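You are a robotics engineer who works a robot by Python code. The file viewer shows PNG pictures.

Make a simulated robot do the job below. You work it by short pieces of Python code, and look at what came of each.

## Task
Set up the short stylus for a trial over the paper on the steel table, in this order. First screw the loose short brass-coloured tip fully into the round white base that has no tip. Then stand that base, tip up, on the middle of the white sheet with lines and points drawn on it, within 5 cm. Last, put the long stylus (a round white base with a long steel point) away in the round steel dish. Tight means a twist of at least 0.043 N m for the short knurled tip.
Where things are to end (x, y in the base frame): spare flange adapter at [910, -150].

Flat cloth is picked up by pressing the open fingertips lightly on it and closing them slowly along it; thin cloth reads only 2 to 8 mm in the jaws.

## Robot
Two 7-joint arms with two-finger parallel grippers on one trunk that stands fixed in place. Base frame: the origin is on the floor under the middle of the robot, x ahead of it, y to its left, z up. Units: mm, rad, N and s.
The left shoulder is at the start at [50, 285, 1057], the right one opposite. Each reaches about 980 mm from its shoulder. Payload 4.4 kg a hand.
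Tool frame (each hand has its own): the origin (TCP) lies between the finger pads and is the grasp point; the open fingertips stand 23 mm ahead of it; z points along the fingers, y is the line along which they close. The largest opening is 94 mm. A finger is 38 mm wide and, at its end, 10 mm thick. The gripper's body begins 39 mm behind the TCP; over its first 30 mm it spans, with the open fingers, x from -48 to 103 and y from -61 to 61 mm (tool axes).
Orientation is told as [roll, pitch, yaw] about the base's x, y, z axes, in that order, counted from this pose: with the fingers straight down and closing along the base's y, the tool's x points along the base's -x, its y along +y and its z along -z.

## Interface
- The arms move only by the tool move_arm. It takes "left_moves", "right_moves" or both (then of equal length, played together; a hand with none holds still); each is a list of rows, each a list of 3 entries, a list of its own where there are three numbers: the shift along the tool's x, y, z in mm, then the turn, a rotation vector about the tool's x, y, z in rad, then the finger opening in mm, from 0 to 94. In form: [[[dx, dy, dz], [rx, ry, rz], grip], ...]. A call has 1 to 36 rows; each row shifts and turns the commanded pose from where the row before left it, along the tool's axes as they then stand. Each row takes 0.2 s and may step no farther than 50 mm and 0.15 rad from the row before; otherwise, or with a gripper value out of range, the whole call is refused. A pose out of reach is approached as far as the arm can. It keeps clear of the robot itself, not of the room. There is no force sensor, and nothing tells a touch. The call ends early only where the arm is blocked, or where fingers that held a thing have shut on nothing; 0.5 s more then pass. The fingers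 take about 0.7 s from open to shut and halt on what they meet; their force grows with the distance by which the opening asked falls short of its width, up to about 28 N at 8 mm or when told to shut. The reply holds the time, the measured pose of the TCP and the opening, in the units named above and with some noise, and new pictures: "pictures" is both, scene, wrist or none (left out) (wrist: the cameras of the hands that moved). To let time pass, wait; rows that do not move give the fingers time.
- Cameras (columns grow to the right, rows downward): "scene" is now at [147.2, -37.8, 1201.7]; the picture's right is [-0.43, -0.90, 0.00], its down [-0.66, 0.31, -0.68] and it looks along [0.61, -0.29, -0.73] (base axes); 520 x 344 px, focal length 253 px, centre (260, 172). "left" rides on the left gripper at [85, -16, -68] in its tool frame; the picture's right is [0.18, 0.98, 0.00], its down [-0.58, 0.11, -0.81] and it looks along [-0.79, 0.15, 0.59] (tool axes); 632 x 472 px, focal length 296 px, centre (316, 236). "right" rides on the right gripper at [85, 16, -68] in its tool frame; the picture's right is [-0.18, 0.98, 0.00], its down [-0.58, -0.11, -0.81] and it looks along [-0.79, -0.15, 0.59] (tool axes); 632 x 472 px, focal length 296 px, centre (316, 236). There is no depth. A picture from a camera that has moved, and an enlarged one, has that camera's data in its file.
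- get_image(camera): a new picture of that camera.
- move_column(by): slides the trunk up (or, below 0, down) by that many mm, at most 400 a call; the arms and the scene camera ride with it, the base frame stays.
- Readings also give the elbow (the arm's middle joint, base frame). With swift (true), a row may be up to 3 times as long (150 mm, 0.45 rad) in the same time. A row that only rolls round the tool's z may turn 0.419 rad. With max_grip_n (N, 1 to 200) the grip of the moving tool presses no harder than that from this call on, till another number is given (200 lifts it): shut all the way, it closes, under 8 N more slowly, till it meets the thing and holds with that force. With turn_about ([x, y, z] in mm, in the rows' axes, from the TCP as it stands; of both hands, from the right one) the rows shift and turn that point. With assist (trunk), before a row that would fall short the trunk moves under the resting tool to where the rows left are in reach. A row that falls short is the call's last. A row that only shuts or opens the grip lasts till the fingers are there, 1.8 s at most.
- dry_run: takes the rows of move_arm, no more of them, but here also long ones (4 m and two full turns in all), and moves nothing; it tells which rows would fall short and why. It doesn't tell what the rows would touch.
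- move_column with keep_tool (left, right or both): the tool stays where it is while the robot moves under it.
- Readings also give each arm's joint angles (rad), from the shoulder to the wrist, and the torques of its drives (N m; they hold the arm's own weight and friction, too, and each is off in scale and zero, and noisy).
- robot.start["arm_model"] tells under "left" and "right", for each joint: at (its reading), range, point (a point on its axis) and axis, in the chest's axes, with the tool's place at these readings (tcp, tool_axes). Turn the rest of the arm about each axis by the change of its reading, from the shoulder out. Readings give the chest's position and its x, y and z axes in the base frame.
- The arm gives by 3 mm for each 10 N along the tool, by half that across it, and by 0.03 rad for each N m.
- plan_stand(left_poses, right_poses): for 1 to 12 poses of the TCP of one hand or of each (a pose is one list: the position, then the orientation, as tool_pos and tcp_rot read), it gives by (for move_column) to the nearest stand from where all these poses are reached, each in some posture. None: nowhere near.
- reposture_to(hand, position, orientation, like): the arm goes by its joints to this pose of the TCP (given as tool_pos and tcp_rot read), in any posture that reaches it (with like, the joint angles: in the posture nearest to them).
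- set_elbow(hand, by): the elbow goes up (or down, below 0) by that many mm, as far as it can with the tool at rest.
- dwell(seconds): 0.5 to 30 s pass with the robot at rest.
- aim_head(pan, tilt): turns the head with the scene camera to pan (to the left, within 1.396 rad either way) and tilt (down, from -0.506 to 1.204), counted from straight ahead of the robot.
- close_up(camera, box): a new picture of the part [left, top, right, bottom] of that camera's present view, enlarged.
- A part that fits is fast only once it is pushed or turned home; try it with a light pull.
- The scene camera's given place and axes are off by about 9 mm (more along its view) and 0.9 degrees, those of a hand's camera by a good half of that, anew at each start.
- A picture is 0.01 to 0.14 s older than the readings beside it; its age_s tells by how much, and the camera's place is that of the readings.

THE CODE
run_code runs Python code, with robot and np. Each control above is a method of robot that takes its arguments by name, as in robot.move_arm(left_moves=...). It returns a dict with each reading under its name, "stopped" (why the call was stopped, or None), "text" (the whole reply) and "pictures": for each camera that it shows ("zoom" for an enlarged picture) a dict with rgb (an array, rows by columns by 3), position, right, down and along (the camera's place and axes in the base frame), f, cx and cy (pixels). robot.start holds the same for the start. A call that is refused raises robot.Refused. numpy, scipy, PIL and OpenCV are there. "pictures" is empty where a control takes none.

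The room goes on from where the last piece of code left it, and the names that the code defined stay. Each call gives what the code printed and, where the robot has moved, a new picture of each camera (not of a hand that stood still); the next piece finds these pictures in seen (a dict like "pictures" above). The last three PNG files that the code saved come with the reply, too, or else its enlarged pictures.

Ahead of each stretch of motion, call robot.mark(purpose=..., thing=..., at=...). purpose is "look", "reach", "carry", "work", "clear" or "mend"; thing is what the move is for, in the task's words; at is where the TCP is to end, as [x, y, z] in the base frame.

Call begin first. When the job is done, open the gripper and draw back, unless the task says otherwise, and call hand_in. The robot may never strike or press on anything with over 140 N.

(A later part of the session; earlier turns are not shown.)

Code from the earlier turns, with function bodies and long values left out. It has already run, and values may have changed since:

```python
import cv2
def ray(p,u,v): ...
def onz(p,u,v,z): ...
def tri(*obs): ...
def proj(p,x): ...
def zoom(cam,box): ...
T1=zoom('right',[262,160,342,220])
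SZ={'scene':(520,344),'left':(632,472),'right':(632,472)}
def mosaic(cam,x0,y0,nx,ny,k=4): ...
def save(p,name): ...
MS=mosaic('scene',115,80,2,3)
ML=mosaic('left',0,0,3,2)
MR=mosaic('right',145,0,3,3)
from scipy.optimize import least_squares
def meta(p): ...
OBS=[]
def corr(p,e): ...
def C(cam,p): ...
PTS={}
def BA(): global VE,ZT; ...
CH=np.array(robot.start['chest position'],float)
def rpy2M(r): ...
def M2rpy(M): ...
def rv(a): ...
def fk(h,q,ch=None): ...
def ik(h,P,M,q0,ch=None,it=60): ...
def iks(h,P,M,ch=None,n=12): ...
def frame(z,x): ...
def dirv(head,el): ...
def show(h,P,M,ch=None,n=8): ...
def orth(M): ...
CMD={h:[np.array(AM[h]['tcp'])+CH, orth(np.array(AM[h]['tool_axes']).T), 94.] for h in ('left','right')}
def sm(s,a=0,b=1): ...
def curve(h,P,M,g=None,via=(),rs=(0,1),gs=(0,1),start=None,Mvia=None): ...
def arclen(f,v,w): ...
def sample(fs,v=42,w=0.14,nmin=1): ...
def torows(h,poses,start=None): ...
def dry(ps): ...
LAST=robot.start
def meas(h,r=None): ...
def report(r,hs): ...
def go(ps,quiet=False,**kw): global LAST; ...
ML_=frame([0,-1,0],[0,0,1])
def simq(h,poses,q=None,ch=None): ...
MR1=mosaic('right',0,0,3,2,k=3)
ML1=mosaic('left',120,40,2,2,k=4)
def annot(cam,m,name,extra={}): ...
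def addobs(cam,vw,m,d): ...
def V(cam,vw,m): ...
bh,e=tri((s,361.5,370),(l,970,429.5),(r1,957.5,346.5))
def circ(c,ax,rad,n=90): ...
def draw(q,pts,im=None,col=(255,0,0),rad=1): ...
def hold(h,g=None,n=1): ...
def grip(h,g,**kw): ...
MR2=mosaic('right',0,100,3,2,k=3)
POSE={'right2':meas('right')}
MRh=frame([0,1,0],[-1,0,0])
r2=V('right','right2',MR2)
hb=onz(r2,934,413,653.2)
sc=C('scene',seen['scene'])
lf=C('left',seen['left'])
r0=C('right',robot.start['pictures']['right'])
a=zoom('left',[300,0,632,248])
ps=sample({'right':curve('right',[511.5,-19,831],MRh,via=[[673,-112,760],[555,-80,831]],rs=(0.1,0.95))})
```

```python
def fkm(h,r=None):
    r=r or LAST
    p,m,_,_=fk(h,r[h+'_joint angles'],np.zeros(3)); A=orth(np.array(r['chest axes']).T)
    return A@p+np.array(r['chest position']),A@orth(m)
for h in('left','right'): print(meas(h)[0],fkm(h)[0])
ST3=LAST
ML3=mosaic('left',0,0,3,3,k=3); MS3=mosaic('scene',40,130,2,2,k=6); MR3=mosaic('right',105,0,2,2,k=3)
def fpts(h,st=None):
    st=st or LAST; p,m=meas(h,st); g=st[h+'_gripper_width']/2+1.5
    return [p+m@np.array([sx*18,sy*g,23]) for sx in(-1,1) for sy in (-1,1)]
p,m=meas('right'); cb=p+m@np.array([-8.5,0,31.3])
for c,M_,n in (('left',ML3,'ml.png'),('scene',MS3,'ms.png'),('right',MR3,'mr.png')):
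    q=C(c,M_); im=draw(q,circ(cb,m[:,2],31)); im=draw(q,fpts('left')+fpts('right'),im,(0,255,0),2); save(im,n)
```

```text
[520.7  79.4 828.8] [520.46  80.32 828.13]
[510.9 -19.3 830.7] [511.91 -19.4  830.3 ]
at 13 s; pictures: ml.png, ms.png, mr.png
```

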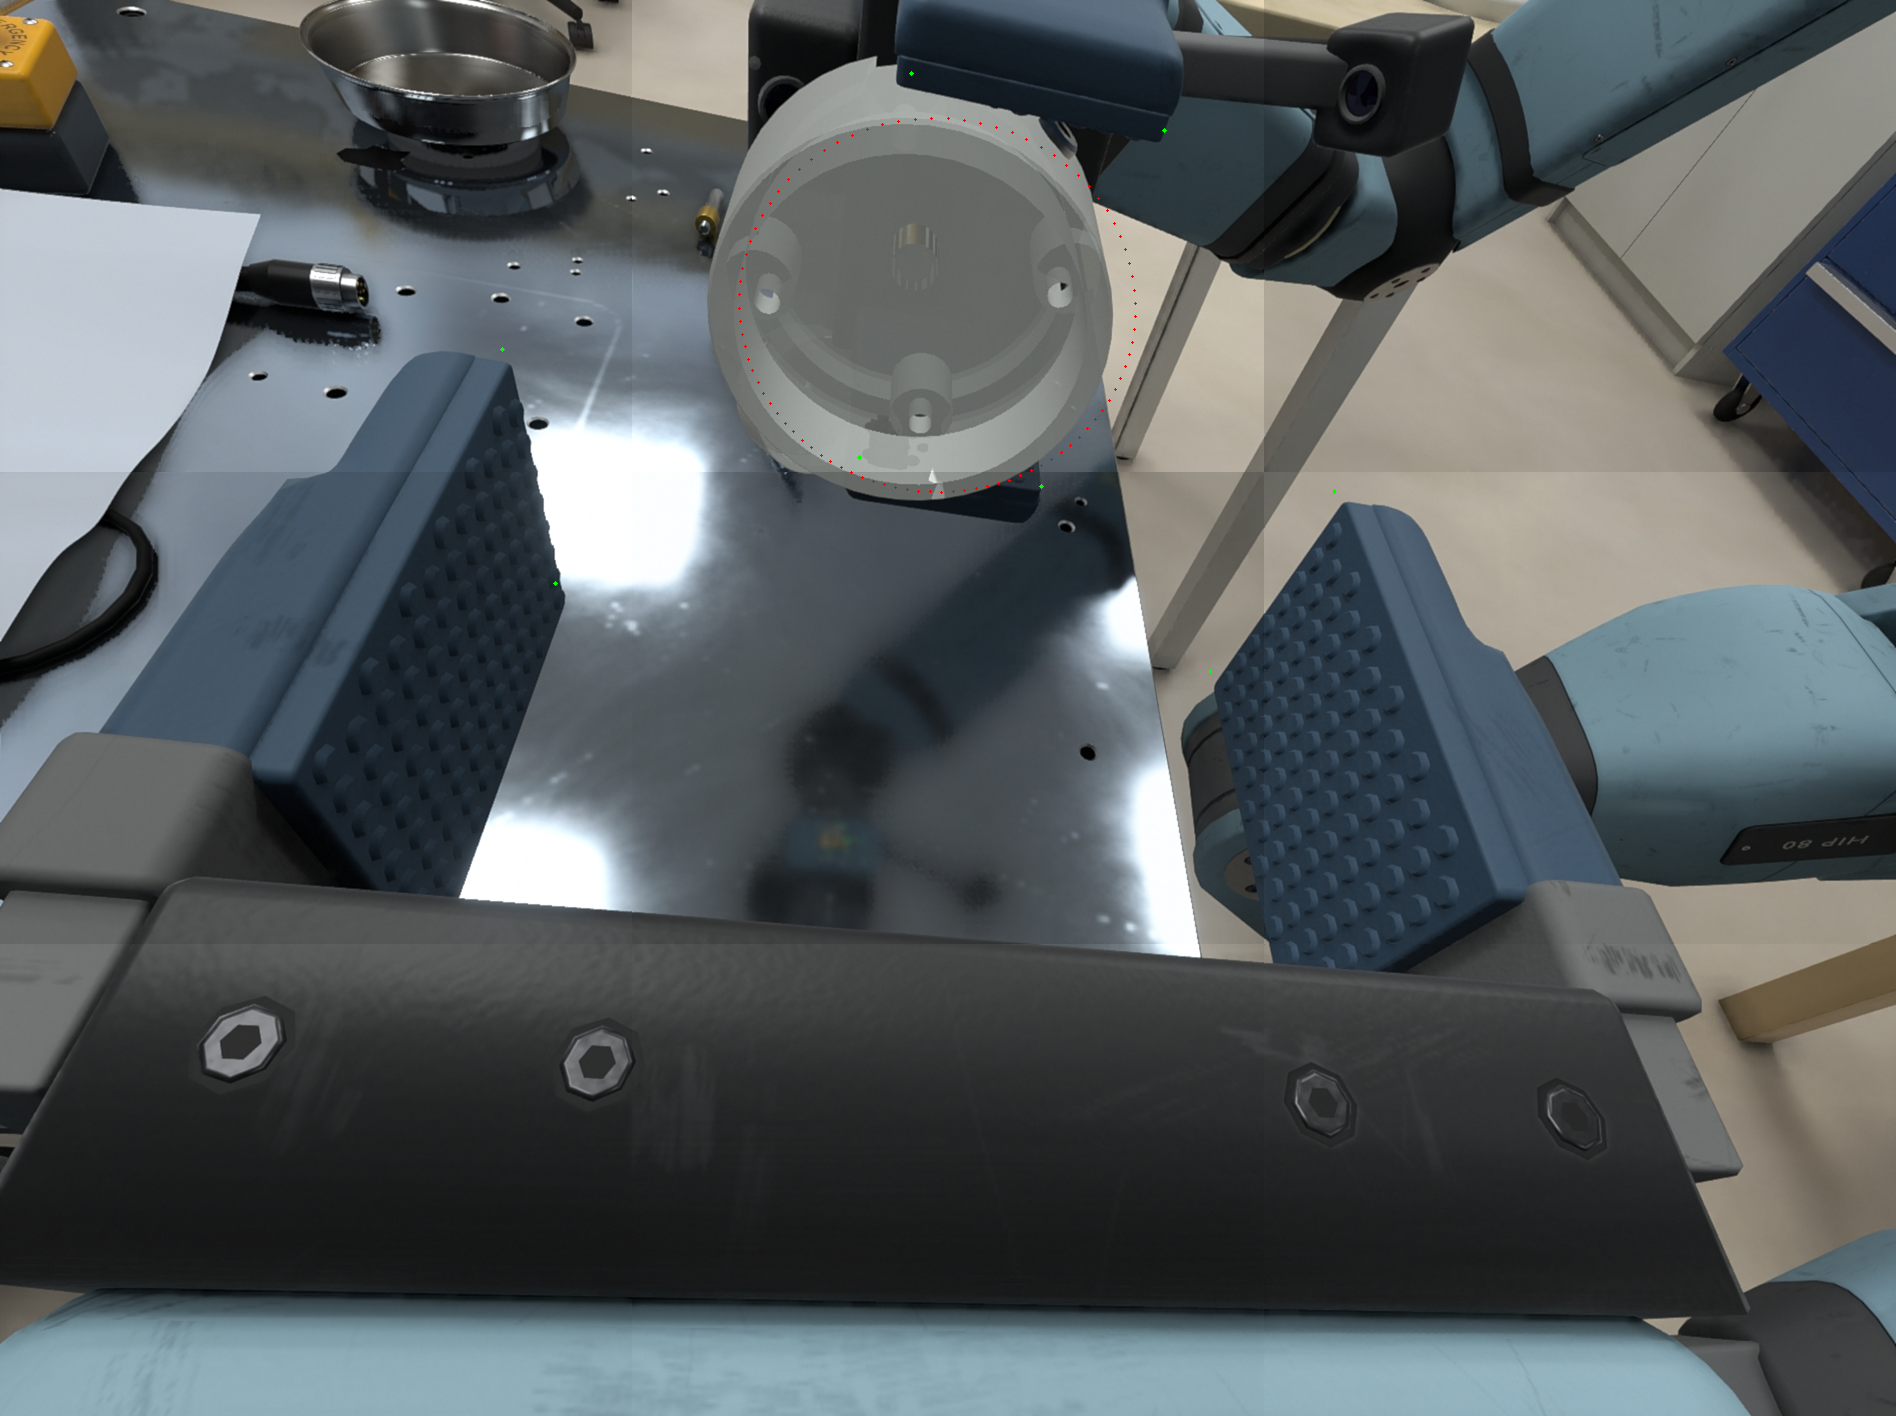

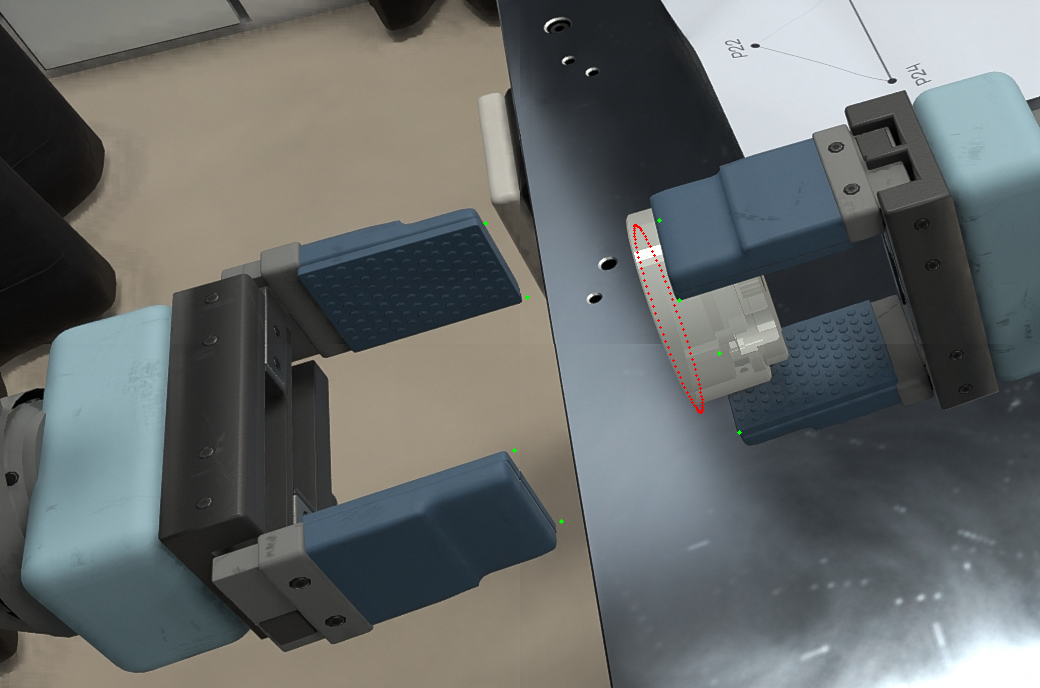

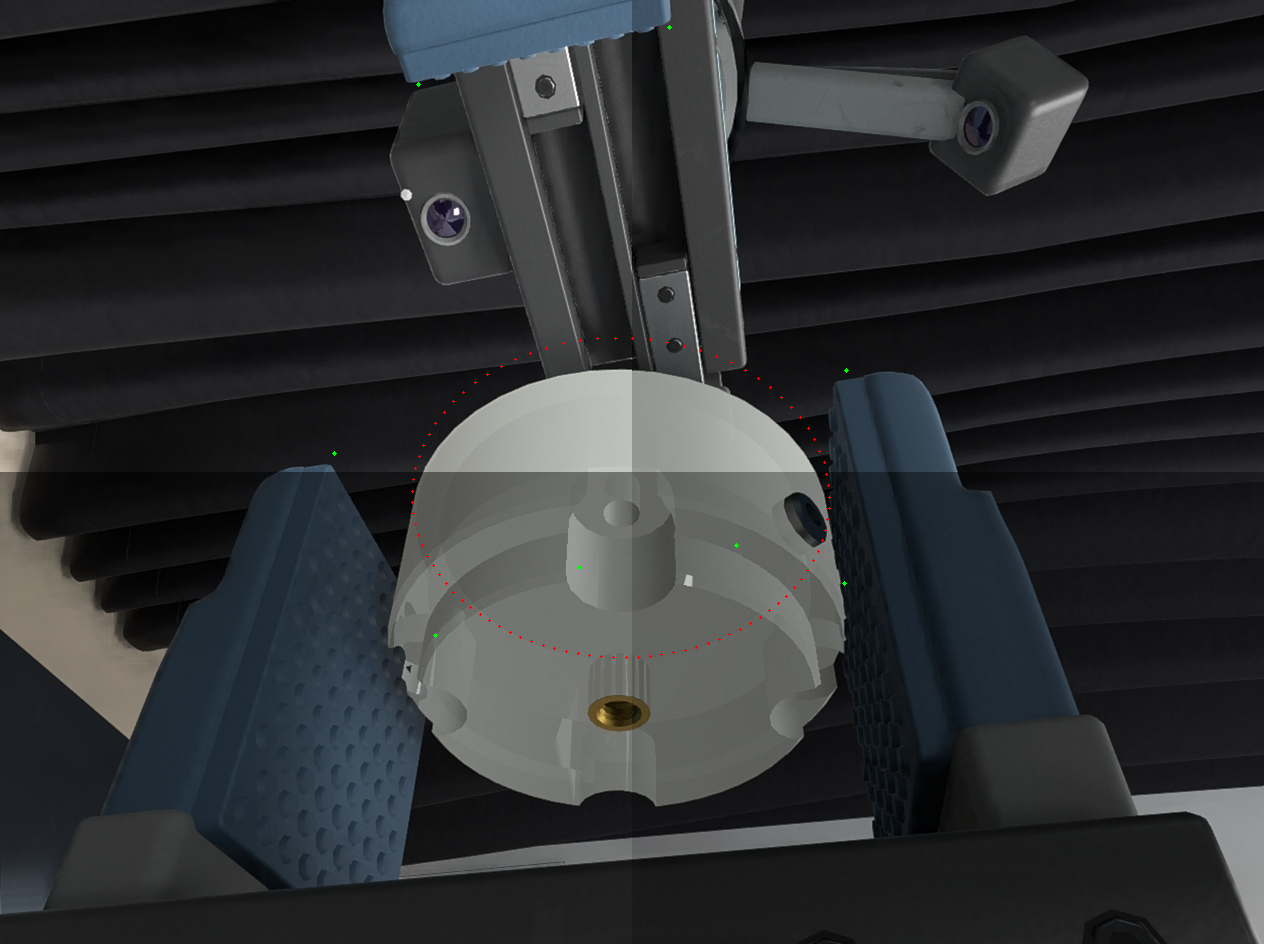

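```python
NOM={'right':(np.array([85.,16,-68]),orth(np.array([[-0.1845,0.9828,0],[-0.582,-0.1093,-0.8058],[-0.792,-0.1485,0.5922]]).T)),
     'left':(np.array([85.,-16,-68]),orth(np.array([[0.1845,0.9828,0],[-0.582,0.1093,-0.8058],[-0.792,0.1485,0.5922]]).T))}
SC0=(np.array([147.2,-37.8,1201.7])-CH,orth(np.array([MS['right'],MS['down'],MS['along']]).T))
def mkstate(r,pics={}):
    st={'scene':(np.array(r['chest position'],float),orth(np.array(r['chest axes']).T))}
    for h in('left','right'):
        L=[meas(h,r),fkm(h,r),fkm(h,r)]
        if h in pics:
            q=pics[h]; Mc=orth(np.array([q['right'],q['down'],q['along']]).T); Mt=Mc@NOM[h][1].T; L.append((q['position']-Mt@NOM[h][0],Mt))
        st[h]=(np.mean([a for a,b in L],0),orth(np.mean([b for a,b in L],0))); st['g'+h]=r[h+'_gripper_width']
    return st
I3=np.eye(3).tolist()
r1_={'left_tool_pos':[521.0,79.5,829.0],'left_tcp_rot':[-2.099,1.571,-0.53],'left_joint angles':[0.457,0.553,-0.668,1.85,2.066,-0.864,1.923],'left_gripper_width':94,'right_gripper_width':94,
'right_tool_pos':[668.1,-115.5,727.3],'right_tcp_rot':[-0.001,0,0.001],'right_joint angles':[1.094,0.37,-1.234,1.363,1.107,-1.618,0.904],'chest position':[-0.2,0,1056.8],'chest axes':I3}
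r2_=dict(r1_); r2_.update({'right_tool_pos':[673.5,-112.6,652.15],'right_tcp_rot':[-0.003,-0.003,0.006],'right_joint angles':[1.028,0.326,-1.277,1.241,1.0515,-1.497,0.852],'chest position':[-0.1,-0.2,1057.0]})
STS={0:mkstate(robot.start,{'left':ML,'right':MR}),1:mkstate(r1_,{'left':ML1,'right':MR1}),2:mkstate(r2_,{'right':MR2}),3:mkstate(ST3,{'left':ML3,'right':MR3})}
def K(m): return (m['f'],m['cx'],m['cy'])
O2=[(c,int(vw[-1]),K(p),('w',n),u,v,0.8) for c,vw,p,n,u,v in OBS]
def add2(c,st,m,own,d,sig=1.0):
    for n,(u,v) in d.items(): O2.append((c,st,K(m),(own,n),u,v,sig))
add2('left',3,ML3,'left',dict(s0=(241,1042),s1=(598,1062),s2=(1322,1101),s3=(1574,1117)),1.5)
add2('right',2,MR2,'right',dict(s0=(307,721.5),s1=(526,707.5),s2=(1143.5,666),s3=(1440,646.5)),1.5)
add2('scene',3,MS3,'left',dict(s0=(211.5,298),s1=(209.5,341),s2=(205.5,452),s3=(203.5,503)))
add2('scene',3,MS3,'right',dict(s3=(922,224),s2=(932.5,265),s1=(956.5,355),s0=(965.5,388.5)))
add2('left',1,ML1,'right',dict(s3=(74,176),s2=(108,129),s1=(177,34)),1.5)
add2('scene',3,MS3,'w',dict(K=(608,263.5),L=(595,298.5),W=(592,72.5),X=(569,61.5)))
add2('left',3,ML3,'w',dict(A=(584,321.5),B=(501,298.5),C=(405.5,290.5),H=(336,392.5),J=(258,376.5),Z=(1088.5,752.5),U=(1066.5,526.5),O=(646,150.5),V=(130,12)))
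O2=[o for o in O2 if not(o[0]=='left' and o[1]==3 and o[3]==('w','H'))]; add2('left',3,ML3,'w',dict(I=(336,392.5)))
add2('left',3,ML3,'left',{'f+-':(509,363),'f--':(565,595),'f++':(1343,504),'f-+':(1215,688)},4)
add2('right',1,MR1,'right',{'f+-':(527,485),'f--':(655,661),'f++':(1297,357)},4)
add2('right',3,MR3,'left',dict(lens=(978,127.5)),2); add2('left',3,ML3,'right',dict(lens=(1361,93)),2)
EX={c:np.zeros(6) for c in SZ}; SE={}
def app(T,e): return T[0]+T[1]@e[:3],T[1]@rv(e[3:])
def toolpt(n,h,G,g):
    if n[0]=='s': return np.array([G[0],[-G[3],-G[2],G[2],G[3]][int(n[1])],G[1]])
    if n[0]=='f': return np.array([G[4]*(1 if n[1]=='+' else -1),(g/2+G[5])*(1 if n[2]=='+' else -1),G[6]])
    if n=='lens': return np.array([G[7],G[8]*(1 if h=='right' else -1),G[9]])
def campose(c,T,e=None):
    p,M=app(SC0 if c=='scene' else NOM[c],EX[c] if e is None else e); return T[0]+T[1]@p,T[1]@M
def BA2():
    global ZT,GG
    names=sorted({o[3][1] for o in O2 if o[3][0]=='w'}); sts=sorted({o[1] for o in O2}); cams=list(SZ)
    G0=np.array([18,-52,22,42,17.5,1.5,22.3,85,16,-68.]); Gs=np.array([10,10,10,10,1.5,1.5,0.7,5,3,5])
    x0=np.r_[np.concatenate([EX[c] for c in cams]),ZT,G0,np.concatenate([PTS[n][:2] for n in names])]; k=len(x0); x0=np.r_[x0,np.zeros(18*len(sts))]
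    sig={'scene':[5,5,8,.009,.009,.009],'left':[2.8,2.8,4,.005,.005,.005],'right':[2.8,2.8,4,.005,.005,.005]}
    ssig=np.array([.2,.2,.2,.0004,.0004,.0004]+[.45,.45,.45,.001,.001,.001]*2)
    def res(x):
        T={(s,c):app(STS[s][c],x[k+18*j+6*i:k+18*j+6*i+6]) for j,s in enumerate(sts) for i,c in enumerate(cams)}
        Cm={(s,c):campose(c,T[s,c],x[6*i:6*i+6]) for s in sts for i,c in enumerate(cams)}
        r=[]
        for c,s,(f,cx,cy),(own,n),u,v,sg in O2:
            if own=='w': m=names.index(n); X=np.array([x[29+2*m],x[30+2*m],x[18]])
            else: X=T[s,own][0]+T[s,own][1]@toolpt(n,own,x[19:29],STS[s]['g'+own])
            d=Cm[s,c][1].T@(X-Cm[s,c][0]); r+=[(cx+f*d[0]/d[2]-u)/sg,(cy+f*d[1]/d[2]-v)/sg]
        return np.r_[r,np.concatenate([x[6*i:6*i+6]/sig[c] for i,c in enumerate(cams)]),(x[19:29]-G0)/Gs,(x[k:].reshape(-1,18)/ssig).ravel()]
    s=least_squares(res,x0,x_scale='jac'); x=s.x; sd=np.sqrt(np.diag(np.linalg.inv(s.jac.T@s.jac)))
    for i,c in enumerate(cams):
        EX[c]=x[6*i:6*i+6]; print(c,EX[c][:3],np.degrees(EX[c][3:]),'sd',sd[6*i:6*i+3],np.degrees(sd[6*i+3:6*i+6]))
    ZT=x[18]; GG=x[19:29]; e=s.fun[:2*len(O2)].reshape(-1,2); print('table',ZT,sd[18],'G',GG,'rms',np.sqrt(np.mean(e**2)))
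    for o,ee in zip(O2,e):
        if np.abs(ee).max()>1.8: print('  out',o[0],o[1],o[3],ee)
    for j,s_ in enumerate(sts): SE[s_]={c:app(STS[s_][c],x[k+18*j+6*i:k+18*j+6*i+6]) for i,c in enumerate(cams)}
    for m,n in enumerate(names): PTS[n]=np.array([x[29+2*m],x[30+2*m],ZT])
def W(c,m,st):
    p,M=campose(c,st[c]); q=dict(m); q['position']=p; q['right'],q['down'],q['along']=M.T; return q
def TL(c,m): return W(c,m,{c:(np.zeros(3),np.eye(3))})
BA2()
print(SE[3]['left'][0],SE[3]['right'][0])
```

```text
scene [-0.19  0.28  9.71] [ 0.05 -0.   -0.22] sd [0.87 0.72 0.83] [0.06 0.07 0.06]
left [ 2.68 -1.36  8.45] [ 0.23  0.02 -0.43] sd [0.1  0.25 0.43] [0.05 0.05 0.04]
right [3.86 1.04 0.72] [-0.46  0.05  0.16] sd [0.11 0.25 0.45] [0.06 0.06 0.05]
table 619.4869089370566 0.3952928293618343 G [ 26.24 -48.66  21.59  39.39  18.31   0.95  22.52  88.45  16.42 -76.63] rms 0.3349838668034853
[520.27  80.2  828.71] [511.96 -19.13 830.28]
at 13 s; pictures: none, as the robot has not moved
```

```python
bh,e=tri((W('scene',MS,SE[0]),361.5,370),(W('left',ML,SE[0]),970,429.5),(W('right',MR1,SE[1]),957.5,346.5)); print(bh,e,bh[2]-ZT)
hb=onz(W('right',MR2,SE[2]),934,413,bh[2]); p,m=SE[2]['right']; ht=m.T@(hb-p); at=m.T@np.array([0,0,1.]); print(hb,ht,at)
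HB=bh[2]-ZT
def basepts(top,ax): return np.vstack([circ(top-HB*ax,ax,31),circ(top-(HB-23.5)*ax,ax,31),circ(top,ax,26),circ(top,ax,4,30)])
p,m=SE[3]['right']; top=p+m@ht; ax=m@at; print(top,ax)
ims=[]
for c,M_,n,cr in (('left',ML3,'ml.png',(650,0,1250,560)),('scene',MS3,'ms.png',(440,100,1040,660)),('right',MR3,'mr.png',(320,300,920,860))):
    q=W(c,M_,SE[3]); ims.append(draw(q,basepts(top,ax))[cr[1]:cr[3],cr[0]:cr[2]])
save(np.hstack(ims),'a.png')
print('tip point',tri((W('scene',MS,SE[0]),797,295.5),(W('right',MR,SE[0]),544,800.5)))
print('thread end',tri((W('right',MR,SE[0]),683,790.5),(W('left',ML1,SE[1]),460.5,146)))
```

```text
[ 673.8  -111.54  652.33] [0.1, 0.1, 0.1] 32.83914990612277
[ 682.38 -111.2   652.33] [-9.49  0.44 -0.91] [-0. -0. -1.]
[521.45 -20.04 830.71] [ 0. -1. -0.]
tip point (array([ 631.48, -465.94,  621.63]), [0.3, 0.3])
thread end (array([ 629.77, -405.81,  627.5 ]), [0.1, 0.1])
at 13 s; pictures: a.png
```

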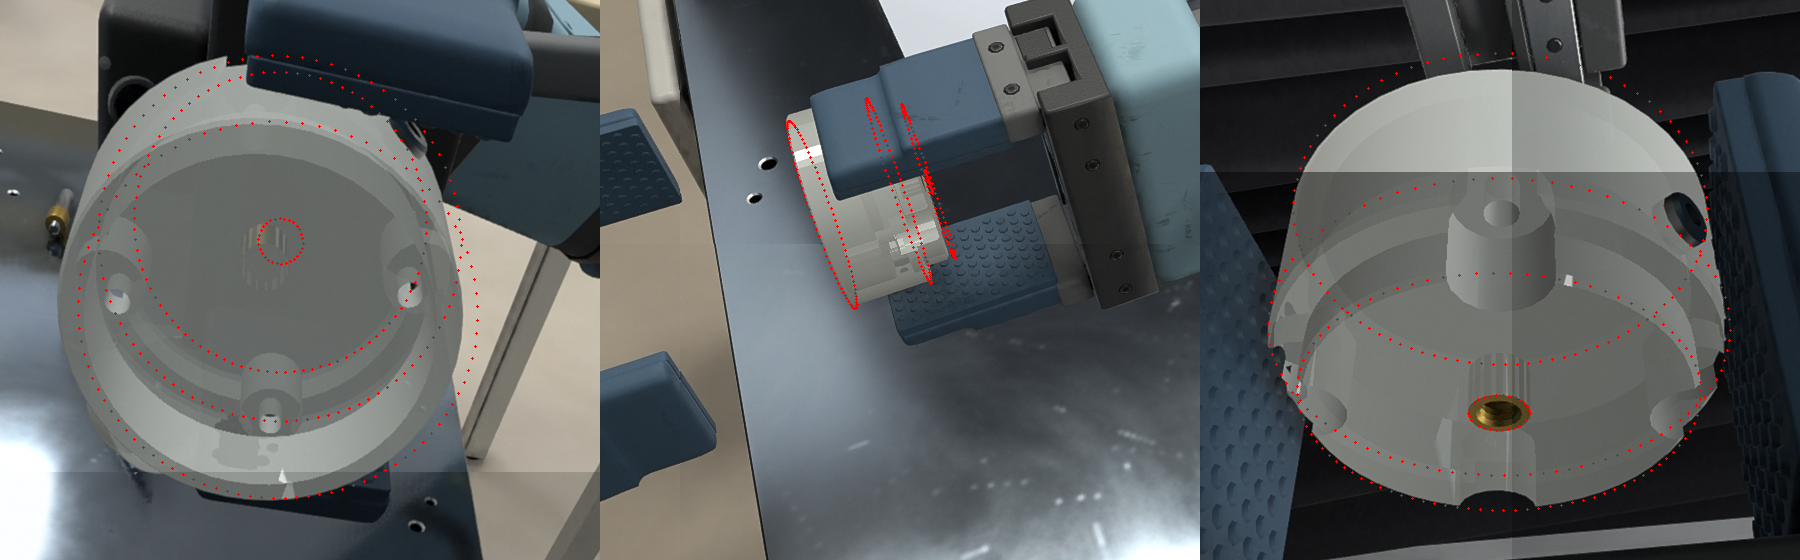

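```python
BL=zoom('left',[200,10,420,175]); BS=zoom('scene',[120,150,206.67,207.33]); BR=zoom('right',[205,115,420,275])
```

```text
at 13 s; pictures: 090_zoom.png, 091_zoom.png, 092_zoom.png
```

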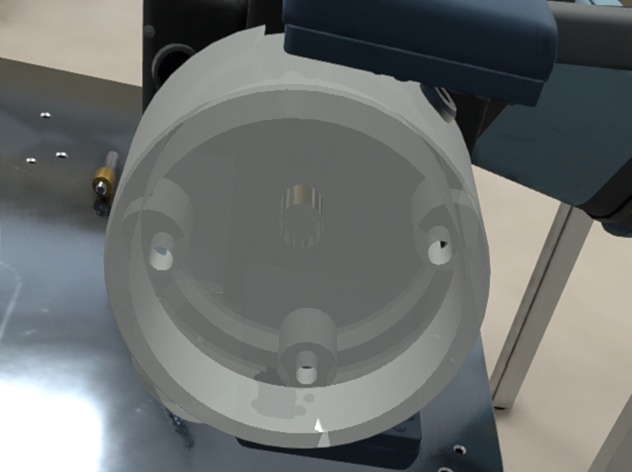

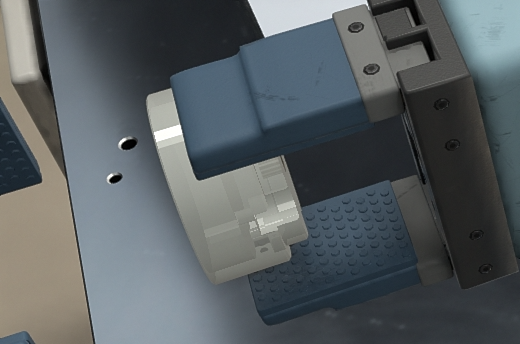

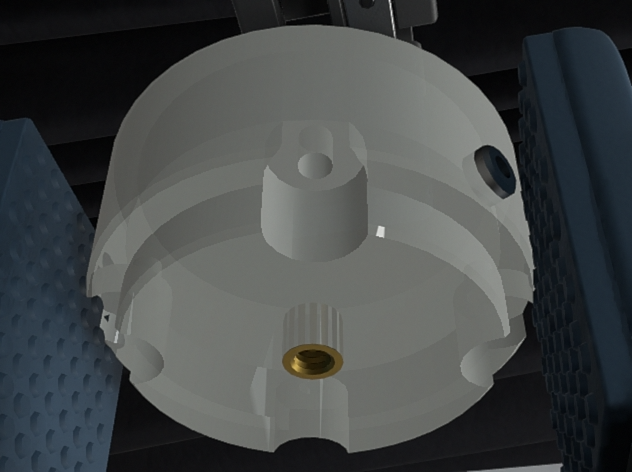

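```python
from scipy.ndimage import map_coordinates, gaussian_filter
def projN(q,X):
    d=(np.array(X)-q['position'])@np.array([q['right'],q['down'],q['along']]).T
    return np.c_[q['cx']+q['f']*d[:,0]/d[:,2],q['cy']+q['f']*d[:,1]/d[:,2]]
def snap(q,pts,centre,w=5):
    g=gaussian_filter(q['rgb'].astype(float),(0.7,0.7,0)); out=[]
    for p in pts:
        p=np.array(p,float); n=p-centre; n/=np.linalg.norm(n); t=np.arange(-w,w+.01,0.25); L=p+np.outer(t,n)
        v=np.array([map_coordinates(g[...,k],[L[:,1]-0.5,L[:,0]-0.5],order=1) for k in range(3)])
        d=gaussian_filter(np.linalg.norm(np.gradient(v,axis=1),axis=0),2); out.append(L[d.argmax()])
    return np.array(out)
def cdist(q,c,ax,rad,pts):
    E=projN(q,circ(c,ax,rad,720)); T=np.roll(E,-1,0)-np.roll(E,1,0); T/=np.linalg.norm(T,axis=1)[:,None]; out=[]
    for p in pts:
        i=np.linalg.norm(E-p,axis=1).argmin(); d=p-E[i]; out.append(d[0]*T[i,1]-d[1]*T[i,0])
    return np.array(out)
bl,bs,br=W('left',BL,SE[3]),W('scene',BS,SE[3]),W('right',BR,SE[3])
e1=snap(bl,[(105,270),(112,312),(130,355),(240,437),(280,446),(350,443),(400,424),(440,391),(468,352),(486,300),(489,262)],(297,265))
e2=snap(br,[(130,108),(160,72),(200,47),(250,31),(310,25),(370,31),(430,55),(470,82),(497,115)],(310,170))
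e3=snap(br,[(150,400),(190,428),(240,447),(380,445),(430,427),(470,400)],(312,330))
e4=snap(bs,[(150,120),(158,152),(172,195),(188,235),(203,268)],(330,140))
def fitres(x):
    top=x[:3]; ax=np.array([x[3],-1,x[4]]); ax/=np.linalg.norm(ax); b=top-x[5]*ax
    return np.r_[cdist(bl,b,ax,x[6],e1)/1.5,cdist(br,b,ax,x[6],e2),cdist(br,top,ax,x[7],e3),cdist(bs,b,ax,x[6],e4)/1.5,proj(br,top)-[312,361],(x[5]-32.8)/0.3]
s=least_squares(fitres,np.r_[top,0,0,HB,31,26],diff_step=None,x_scale=[1,1,1,.03,.03,1,1,1]); print(s.x,np.degrees(s.x[3:5]),s.fun)
```

```text
[524.1  -18.45 830.09   0.01  -0.01  31.59  31.2   25.85] [ 0.64 -0.47] [ 1.24 -0.58 -0.26 -0.22 -0.21 -0.13 -0.32 -0.46 -0.05 -0.13 -0.1  -1.06
 -0.12  0.44  0.73  0.58  0.86 -0.25 -0.46 -1.15 -0.56 -0.16 -0.29 -0.22
 -0.    1.    0.41  0.36  0.45  0.33  0.52  0.11  2.51 -4.02]
at 13 s; pictures: none, as the robot has not moved
```

```python
robot.mark(purpose='reach',thing='round white base that has no tip',at=[524,12,830])
r=go(sample({'left':curve('left',[523.6,12,831.5],ML_,via=[[523.6,50,831.5]])},v=28),pictures='none')
BL4=mosaic('left',105,60,2,2,k=3); ST4=mkstate(LAST,{'left':BL4}); print(ST4['left'],ST4['right'])
HB=31.5; p,m=SE[3]['right']; ht=m.T@(s.x[:3]-p); at=m.T@np.array([s.x[3],-1,s.x[4]])
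q=TL('left',BL4); im=draw(q,circ([0,0,-1],[0,0,1],31.2)); save(im,'a.png')
```

```text
t 14.6 stopped None chest [0.1, 0.1, 1056.8]
left [524.1  10.8 830.7] err [ 0.5 -1.2 -0.8] rot err deg [ 0.09 -0.06 -0.16] grip 94.0 
   q [0.522, 0.442, -0.764, 1.812, 1.96, -0.785, 1.99] elbow [255.4, 452.8, 729.5] 
   tau [19.55, 2.44, 7.23, 7.44, 0.82, 0.55, 0.19]
(array([524.05,  11.71, 830.65]), array([[-0., -1., -0.],
       [-0.,  0., -1.],
       [ 1., -0., -0.]])) (array([511.96, -19.6 , 829.87]), array([[-1.,  0., -0.],
       [-0., -0.,  1.],
       [ 0.,  1.,  0.]]))
at 15 s; pictures: scene, left, a.png
```

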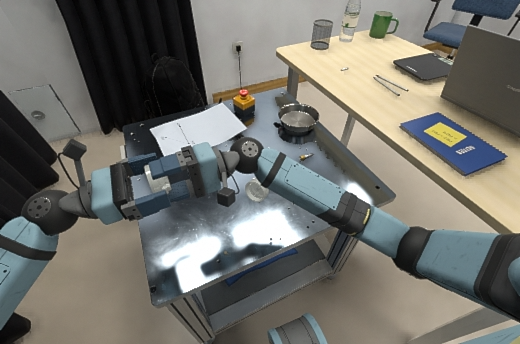

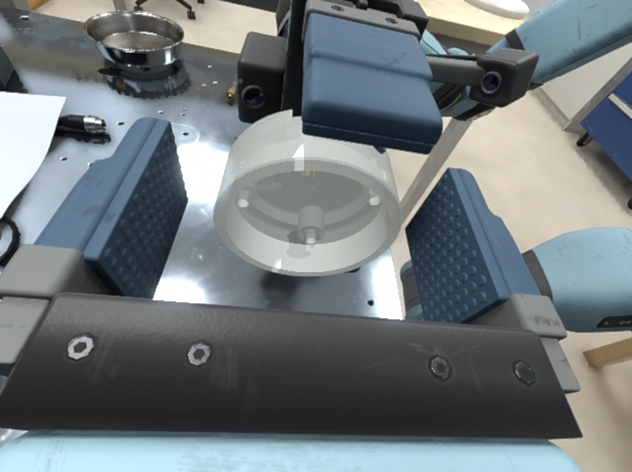

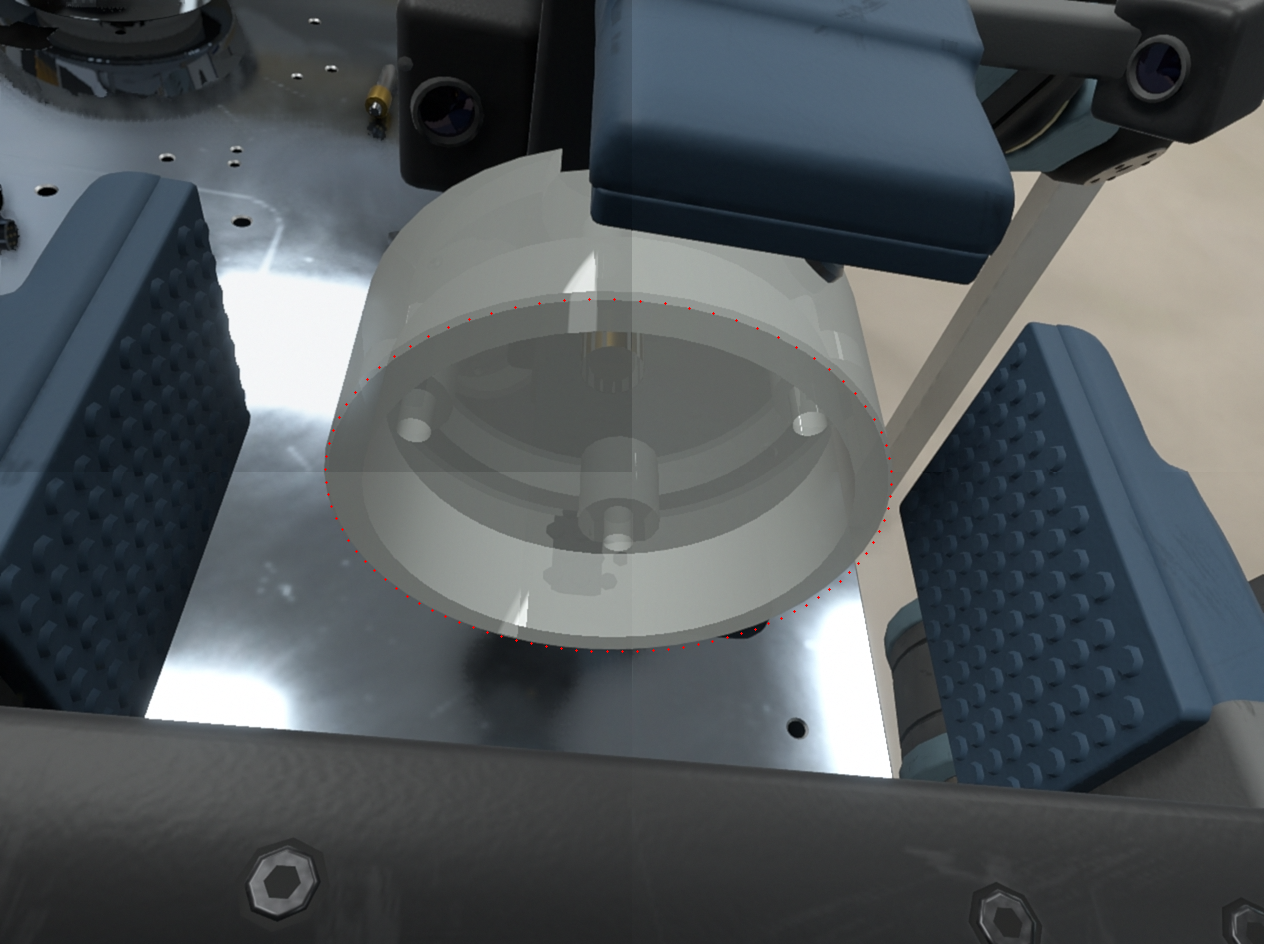

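```python
r=grip('left',0)
if 57<r['left_gripper_width']<64:
    robot.mark(purpose='clear',thing='round white base that has no tip',at=[511,-19,830])
    r=grip('right',78)
MRt=rv([np.radians(2.5),0,0])@frame([0,0,-1],[0.028,-1,0]); print(MRt)
ML0=ML_@rv([0,0,-0.85])
def mk():
    ps=sample({'right':curve('right',[630.5,-433,692],MRt,g=40,via=[[511.5,-200,831],[620,-420,850]],rs=(0.09,0.95),gs=(0.25,0.7))}); n=len(ps['right'])
    ps['left']=[[CMD['left'][0],ML_@rv([0,0,-0.85*sm(i,4,11)]),0] for i in range(n)]
    return ps
ps=mk(); print(len(ps['right'])); dry(ps); simq('right',ps['right'])
for p in ps['right'][:6]: print(p[0],p[1][:,2],p[2])
```

```text
t 15.7 stopped None chest [0.1, 0.1, 1056.8]
left [523.6  12.  831.4] err [ 0.   0.  -0.1] rot err deg [ 0.04 -0.01 -0.33] grip 61.1 
   q [0.524, 0.443, -0.764, 1.813, 1.958, -0.785, 1.991] elbow [254.7, 452.7, 731.8] 
   tau [19.43, 2.81, 8.43, 7.2, 0.76, 0.47, 0.09]
t 16.3 stopped None chest [0.1, 0.1, 1056.8]
right [511.1 -19.6 830.6] err [-0.4 -0.6 -0.4] rot err deg [0.07 0.11 0.06] grip 78.1 
   q [0.422, 0.386, -0.641, 1.85, 1.847, -0.88, 0.473] elbow [227.8, -430.9, 704.8] 
   tau [18.63, 1.32, 5.25, 8.12, 0.75, 0.36, -0.02]
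[[ 0.03 -1.    0.  ]
 [-1.   -0.03  0.04]
 [-0.04 -0.   -1.  ]]
19
every row is in reach
0 [ 0.41  0.41 -0.62  1.86  1.87 -0.9   0.46] 0.0 [ 220.11 -442.38  707.22]
3 [ 0.47  0.57 -0.54  1.82  1.99 -1.19  0.28] 0.0 [ 226.54 -502.79  744.78]
6 [ 0.6   0.69 -0.55  1.7   1.98 -1.52  0.  ] 0.0 [ 250.89 -545.05  795.92]
9 [ 0.73  0.77 -0.61  1.58  1.82 -1.76 -0.34] 0.0 [ 268.95 -568.21  837.8 ]
12 [ 0.81  0.82 -0.7   1.5   1.55 -1.82 -0.73] 0.0 [ 275.3  -582.25  864.33]
15 [ 0.81  0.86 -0.81  1.5   1.26 -1.69 -1.06] 0.0 [ 267.15 -592.98  871.95]
18 [ 0.78  0.86 -0.86  1.47  1.12 -1.55 -1.17] 0.0 [ 260.05 -592.12  862.62]
[511.79 -35.51 831.05] [ 0.  1. -0.] 78.0
[513.97 -68.46 831.32] [ 0.  1. -0.] 78.0
[ 517.84 -100.28  831.61] [-0.08  0.99 -0.08] 78.0
[ 523.21 -132.12  831.71] [-0.14  0.98 -0.16] 78.0
[ 529.87 -163.75  831.41] [-0.2   0.95 -0.25] 77.15813006300557
[ 537.59 -194.89  830.49] [-0.25  0.91 -0.34] 72.3670223162188
at 16 s; pictures: scene, right, left
```

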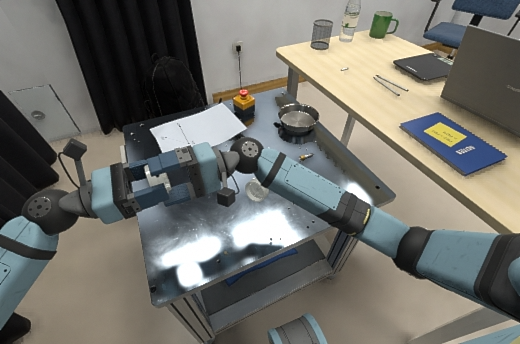

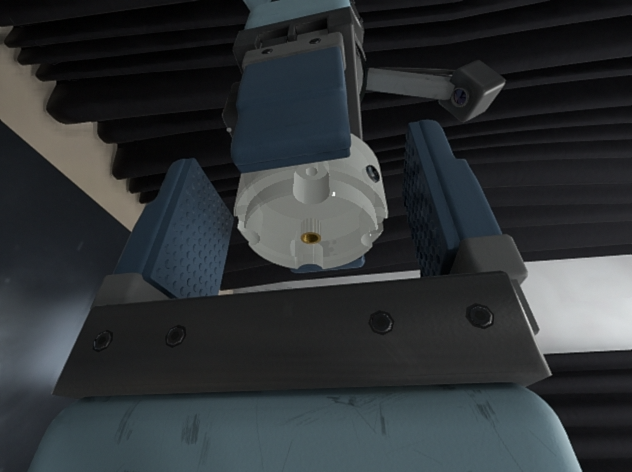

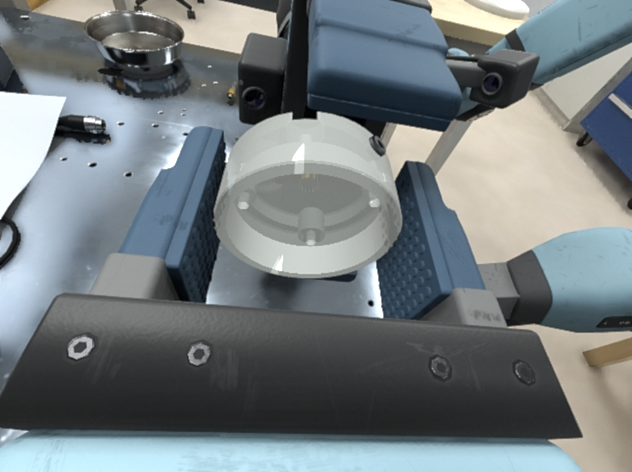

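```python
def deskclear(poses,q=None):
    q=np.array(LAST['right_joint angles']) if q is None else q; out=[]; worst=[]
    for p,m,g in poses:
        q,e,pts=ik('right',p,m,q); el=pts[3]; dist=lambda E: np.hypot(np.maximum(E[...,1]+603,0),np.maximum(E[...,2]-742,0))
        out.append(dist(el)); a=pts[5]-pts[1]; a/=np.linalg.norm(a); c=pts[1]+a*((el-pts[1])@a)
        worst.append(dist(circ(c,a,np.linalg.norm(el-c))).min())
    return round(min(out)),round(min(worst)),q
for via,rs in [([[511.5,-200,831],[620,-420,850]],(0.09,0.95)),([[511.5,-170,831],[660,-260,900],[630,-433,820]],(0.07,0.8)),([[511.5,-150,831],[680,-200,930],[630,-433,820]],(0.07,0.7))]:
    p_=sample({'right':curve('right',[630.5,-433,692],MRt,g=40,via=via,rs=rs,gs=(0.25,0.7))})['right']
    print(len(p_),deskclear(p_),[x[0] for x in p_[:3]])
print(deskclear([[np.array([630.5,-433,644]),MRt,40]],deskclear(p_)[2]))
```

```text
19 (79, 76, array([ 0.78,  0.86, -0.86,  1.47,  1.12, -1.55, -1.17])) [array([511.79, -35.51, 831.05]), array([513.97, -68.46, 831.32]), array([ 517.84, -100.28,  831.61])]
21 (99, 78, array([ 0.81,  0.87, -0.92,  1.47,  1.15, -1.53, -1.15])) [array([512.13, -35.12, 831.29]), array([516.4 , -64.53, 833.15]), array([523.13, -90.22, 835.89])]
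22 (113, 78, array([ 0.84,  0.89, -0.97,  1.47,  1.18, -1.5 , -1.14])) [array([512.5 , -35.44, 831.58]), array([517.81, -60.39, 834.52]), array([524.61, -79.23, 838.09])]
(123, 76, array([ 0.8 ,  0.85, -0.99,  1.41,  1.15, -1.43, -1.17]))
at 16 s; pictures: none, as the robot has not moved
```

```python
robot.mark(purpose='reach',thing='short brass-coloured tip',at=[630,-432,644])
ps=sample({'right':curve('right',[630.5,-433,680],MRt,g=40,via=[[511.5,-175,831],[660,-260,900],[630,-433,820]],rs=(0.08,0.8),gs=(0.25,0.7))}); n=len(ps['right'])
ps['left']=[[CMD['left'][0],ML_@rv([0,0,-0.85*sm(i,5,12)]),0] for i in range(n)]
r=go(ps,pictures='none')
MR5=mosaic('right',0,0,3,2,k=3); STS[5]=mkstate(LAST,{'right':MR5})
def annot2(q,name,extra={}):
    im=np.ascontiguousarray(q['rgb']).copy()
    for n,x in {**PTS,**extra}.items():
        if (x-q['position'])@q['along']<10: continue
        u,v=proj(q,x)
        if 0<u<im.shape[1] and 0<v<im.shape[0]:
            cv2.circle(im,(int(u),int(v)),2,(255,0,0),-1); cv2.putText(im,n,(int(u)+24,int(v)-20),0,0.6,(255,0,0),1); print(n,np.array([u,v]),end='; ')
    print(); save(im,name)
annot2(W('right',MR5,STS[5]),'mr.png',{'pt':np.array([631.48,-465.94,621.63]),'th':np.array([629.77,-405.81,627.5])}); print(STS[5]['right'])
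```

```text
t 20.9 stopped None chest [0.2, 0.1, 1056.5]
right [ 630.8 -433.5  680.5] err [ 0.3 -0.5  0.5] rot err deg [-0.15 -0.16 -0.05] grip 39.9 
   q [0.829, 0.88, -0.974, 1.457, 1.166, -1.487, -1.147] elbow [265.1, -598.3, 876.4] 
   tau [23.11, 10.05, 9.53, 3.97, -0.02, 0.0, 0.01]
left [522.4  12.3 831.2] err [-1.2  0.3 -0.3] rot err deg [ 0.03 -0.3  -0.23] grip 61.1 
   q [0.611, 0.515, -0.895, 1.813, 2.094, -0.684, 2.763] elbow [273.8, 479.5, 758.7] 
   tau [20.62, 2.38, 8.72, 8.4, 0.83, 0.17, 0.2]
A [853.96 777.93]; B [698.29 777.51]; C [569.48 802.23]; D [639.68 717.59]; E [750.5  696.23]; F [724.25 668.12]; G [912.25 891.55]; H [804.25 907.02]; I [687.54 907.08]; J [601.5  909.93]; M [615.4  367.99]; N [671.58 261.24]; P [1551.65  717.12]; Q [1556.55  751.38]; S [1884.08  697.01]; T [1709.71  831.85]; U [1646.27  860.01]; pt [872.05 156.97]; th [956.14 521.41]; 
(array([ 631.24, -433.75,  679.55]), array([[ 0.03, -1.  ,  0.  ],
       [-1.  , -0.03,  0.04],
       [-0.04, -0.  , -1.  ]]))
at 21 s; pictures: scene, right, left, mr.png
```

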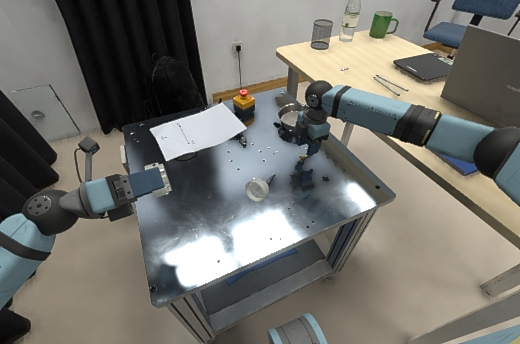

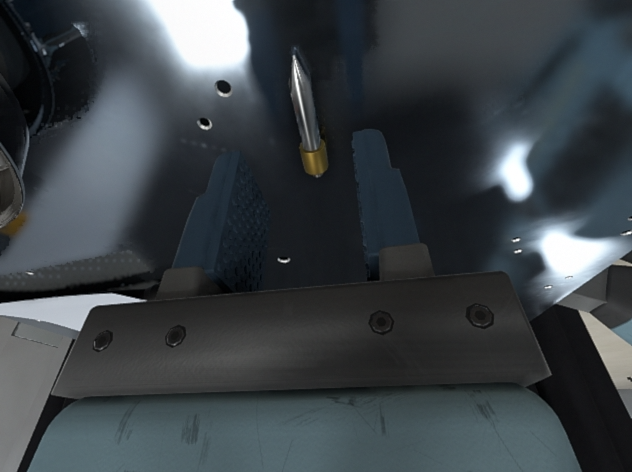

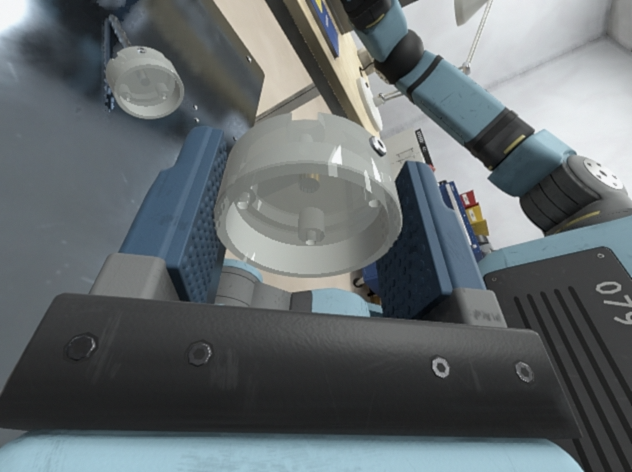

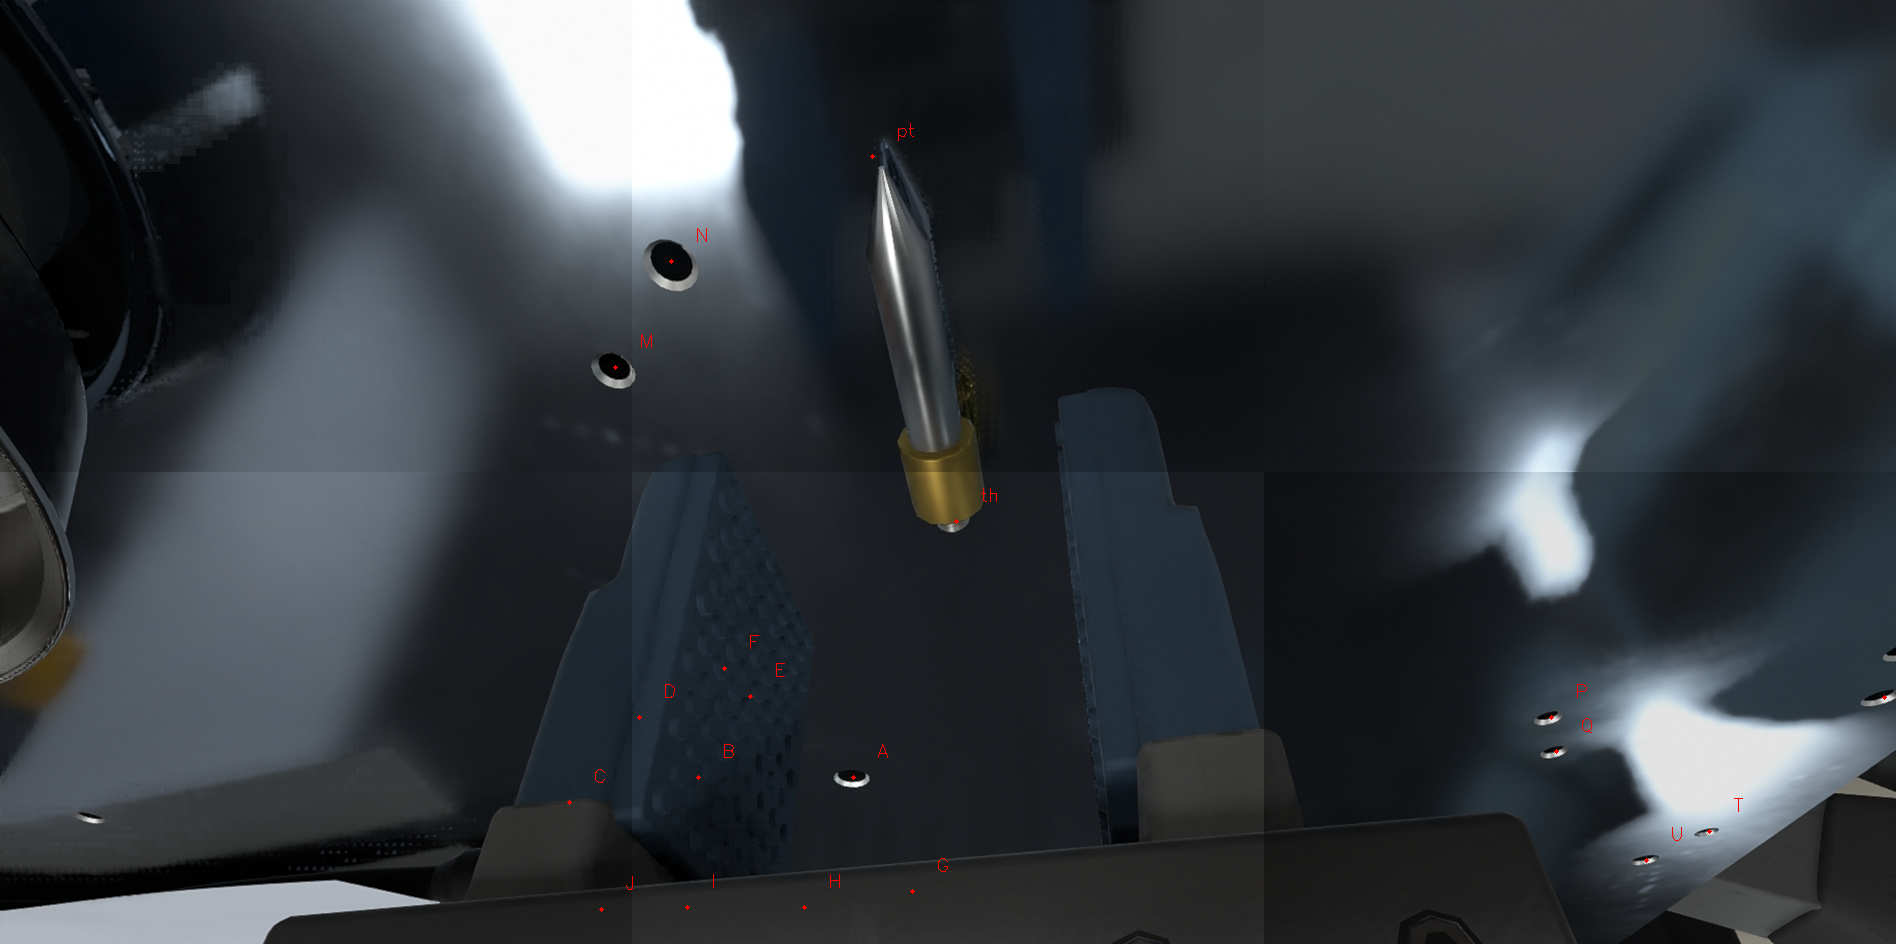

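```python
add2('right',5,MR5,'w',dict(N=(670.5,265),M=(613.5,370.5),A=(851.5,778.5),P=(1548,718),Q=(1553.5,752),T=(1706.5,832),U=(1645,860)))
BA2()
r5=W('right',MR5,SE[5]); t1=W('right',T1,SE[0])
pt,e=tri((t1,149,318),(r5,881.5,166)); print('pt',pt,e)
th,e=tri((t1,425,294.5),(W('left',ML1,SE[1]),460.5,146),(r5,952,519)); print('th',th,e)
c1,e=tri((t1,334,302),(r5,936,437)); print('collar top',c1,e)
c0,e=tri((t1,403,296.5),(r5,948.5,500)); print('collar bottom',c0,e)
u=(pt-th)/np.linalg.norm(pt-th); print(u,np.linalg.norm(pt-th),(c0-th)@u,(c1-th)@u,SE[5]['right'][0])
def tippts(th,u): return np.vstack([circ(th,u,2.5,20),circ(th+u*4.8,u,6.25,40),circ(th+u*19.8,u,6.25,40),circ(th+u*50,u,4.4,30),[th+u*59.5]])
save(np.hstack([draw(t1,tippts(th,u),rad=0),draw(r5,tippts(th,u),rad=0)[100:572,700:1200]]),'a.png')
```

```text
scene [-0.04  0.2   9.82] [ 0.05 -0.03 -0.23] sd [0.84 0.71 0.81] [0.06 0.06 0.05]
left [ 2.66 -1.36  8.46] [ 0.23  0.02 -0.44] sd [0.1  0.24 0.38] [0.05 0.04 0.04]
right [3.84 1.04 0.71] [-0.47  0.08  0.15] sd [0.11 0.24 0.39] [0.06 0.05 0.04]
table 619.5255009402188 0.33424349339451853 G [ 26.2  -48.64  21.6   39.42  18.31   0.94  22.51  88.46  16.46 -76.69] rms 0.3392928983629001
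pt [ 629.95 -465.55  623.41] [0.1, 0.1]
th [ 630.03 -405.84  627.08] [0.3, 0.3, 0.3]
collar top [ 629.69 -424.7   626.5 ] [0.3, 0.3]
collar bottom [ 630.15 -410.29  626.58] [0.1, 0.1]
[-0.   -1.   -0.06] 59.821509462163895 4.471093612979709 18.861037600879854 [ 630.91 -433.92  679.57]
at 21 s; pictures: a.png
```

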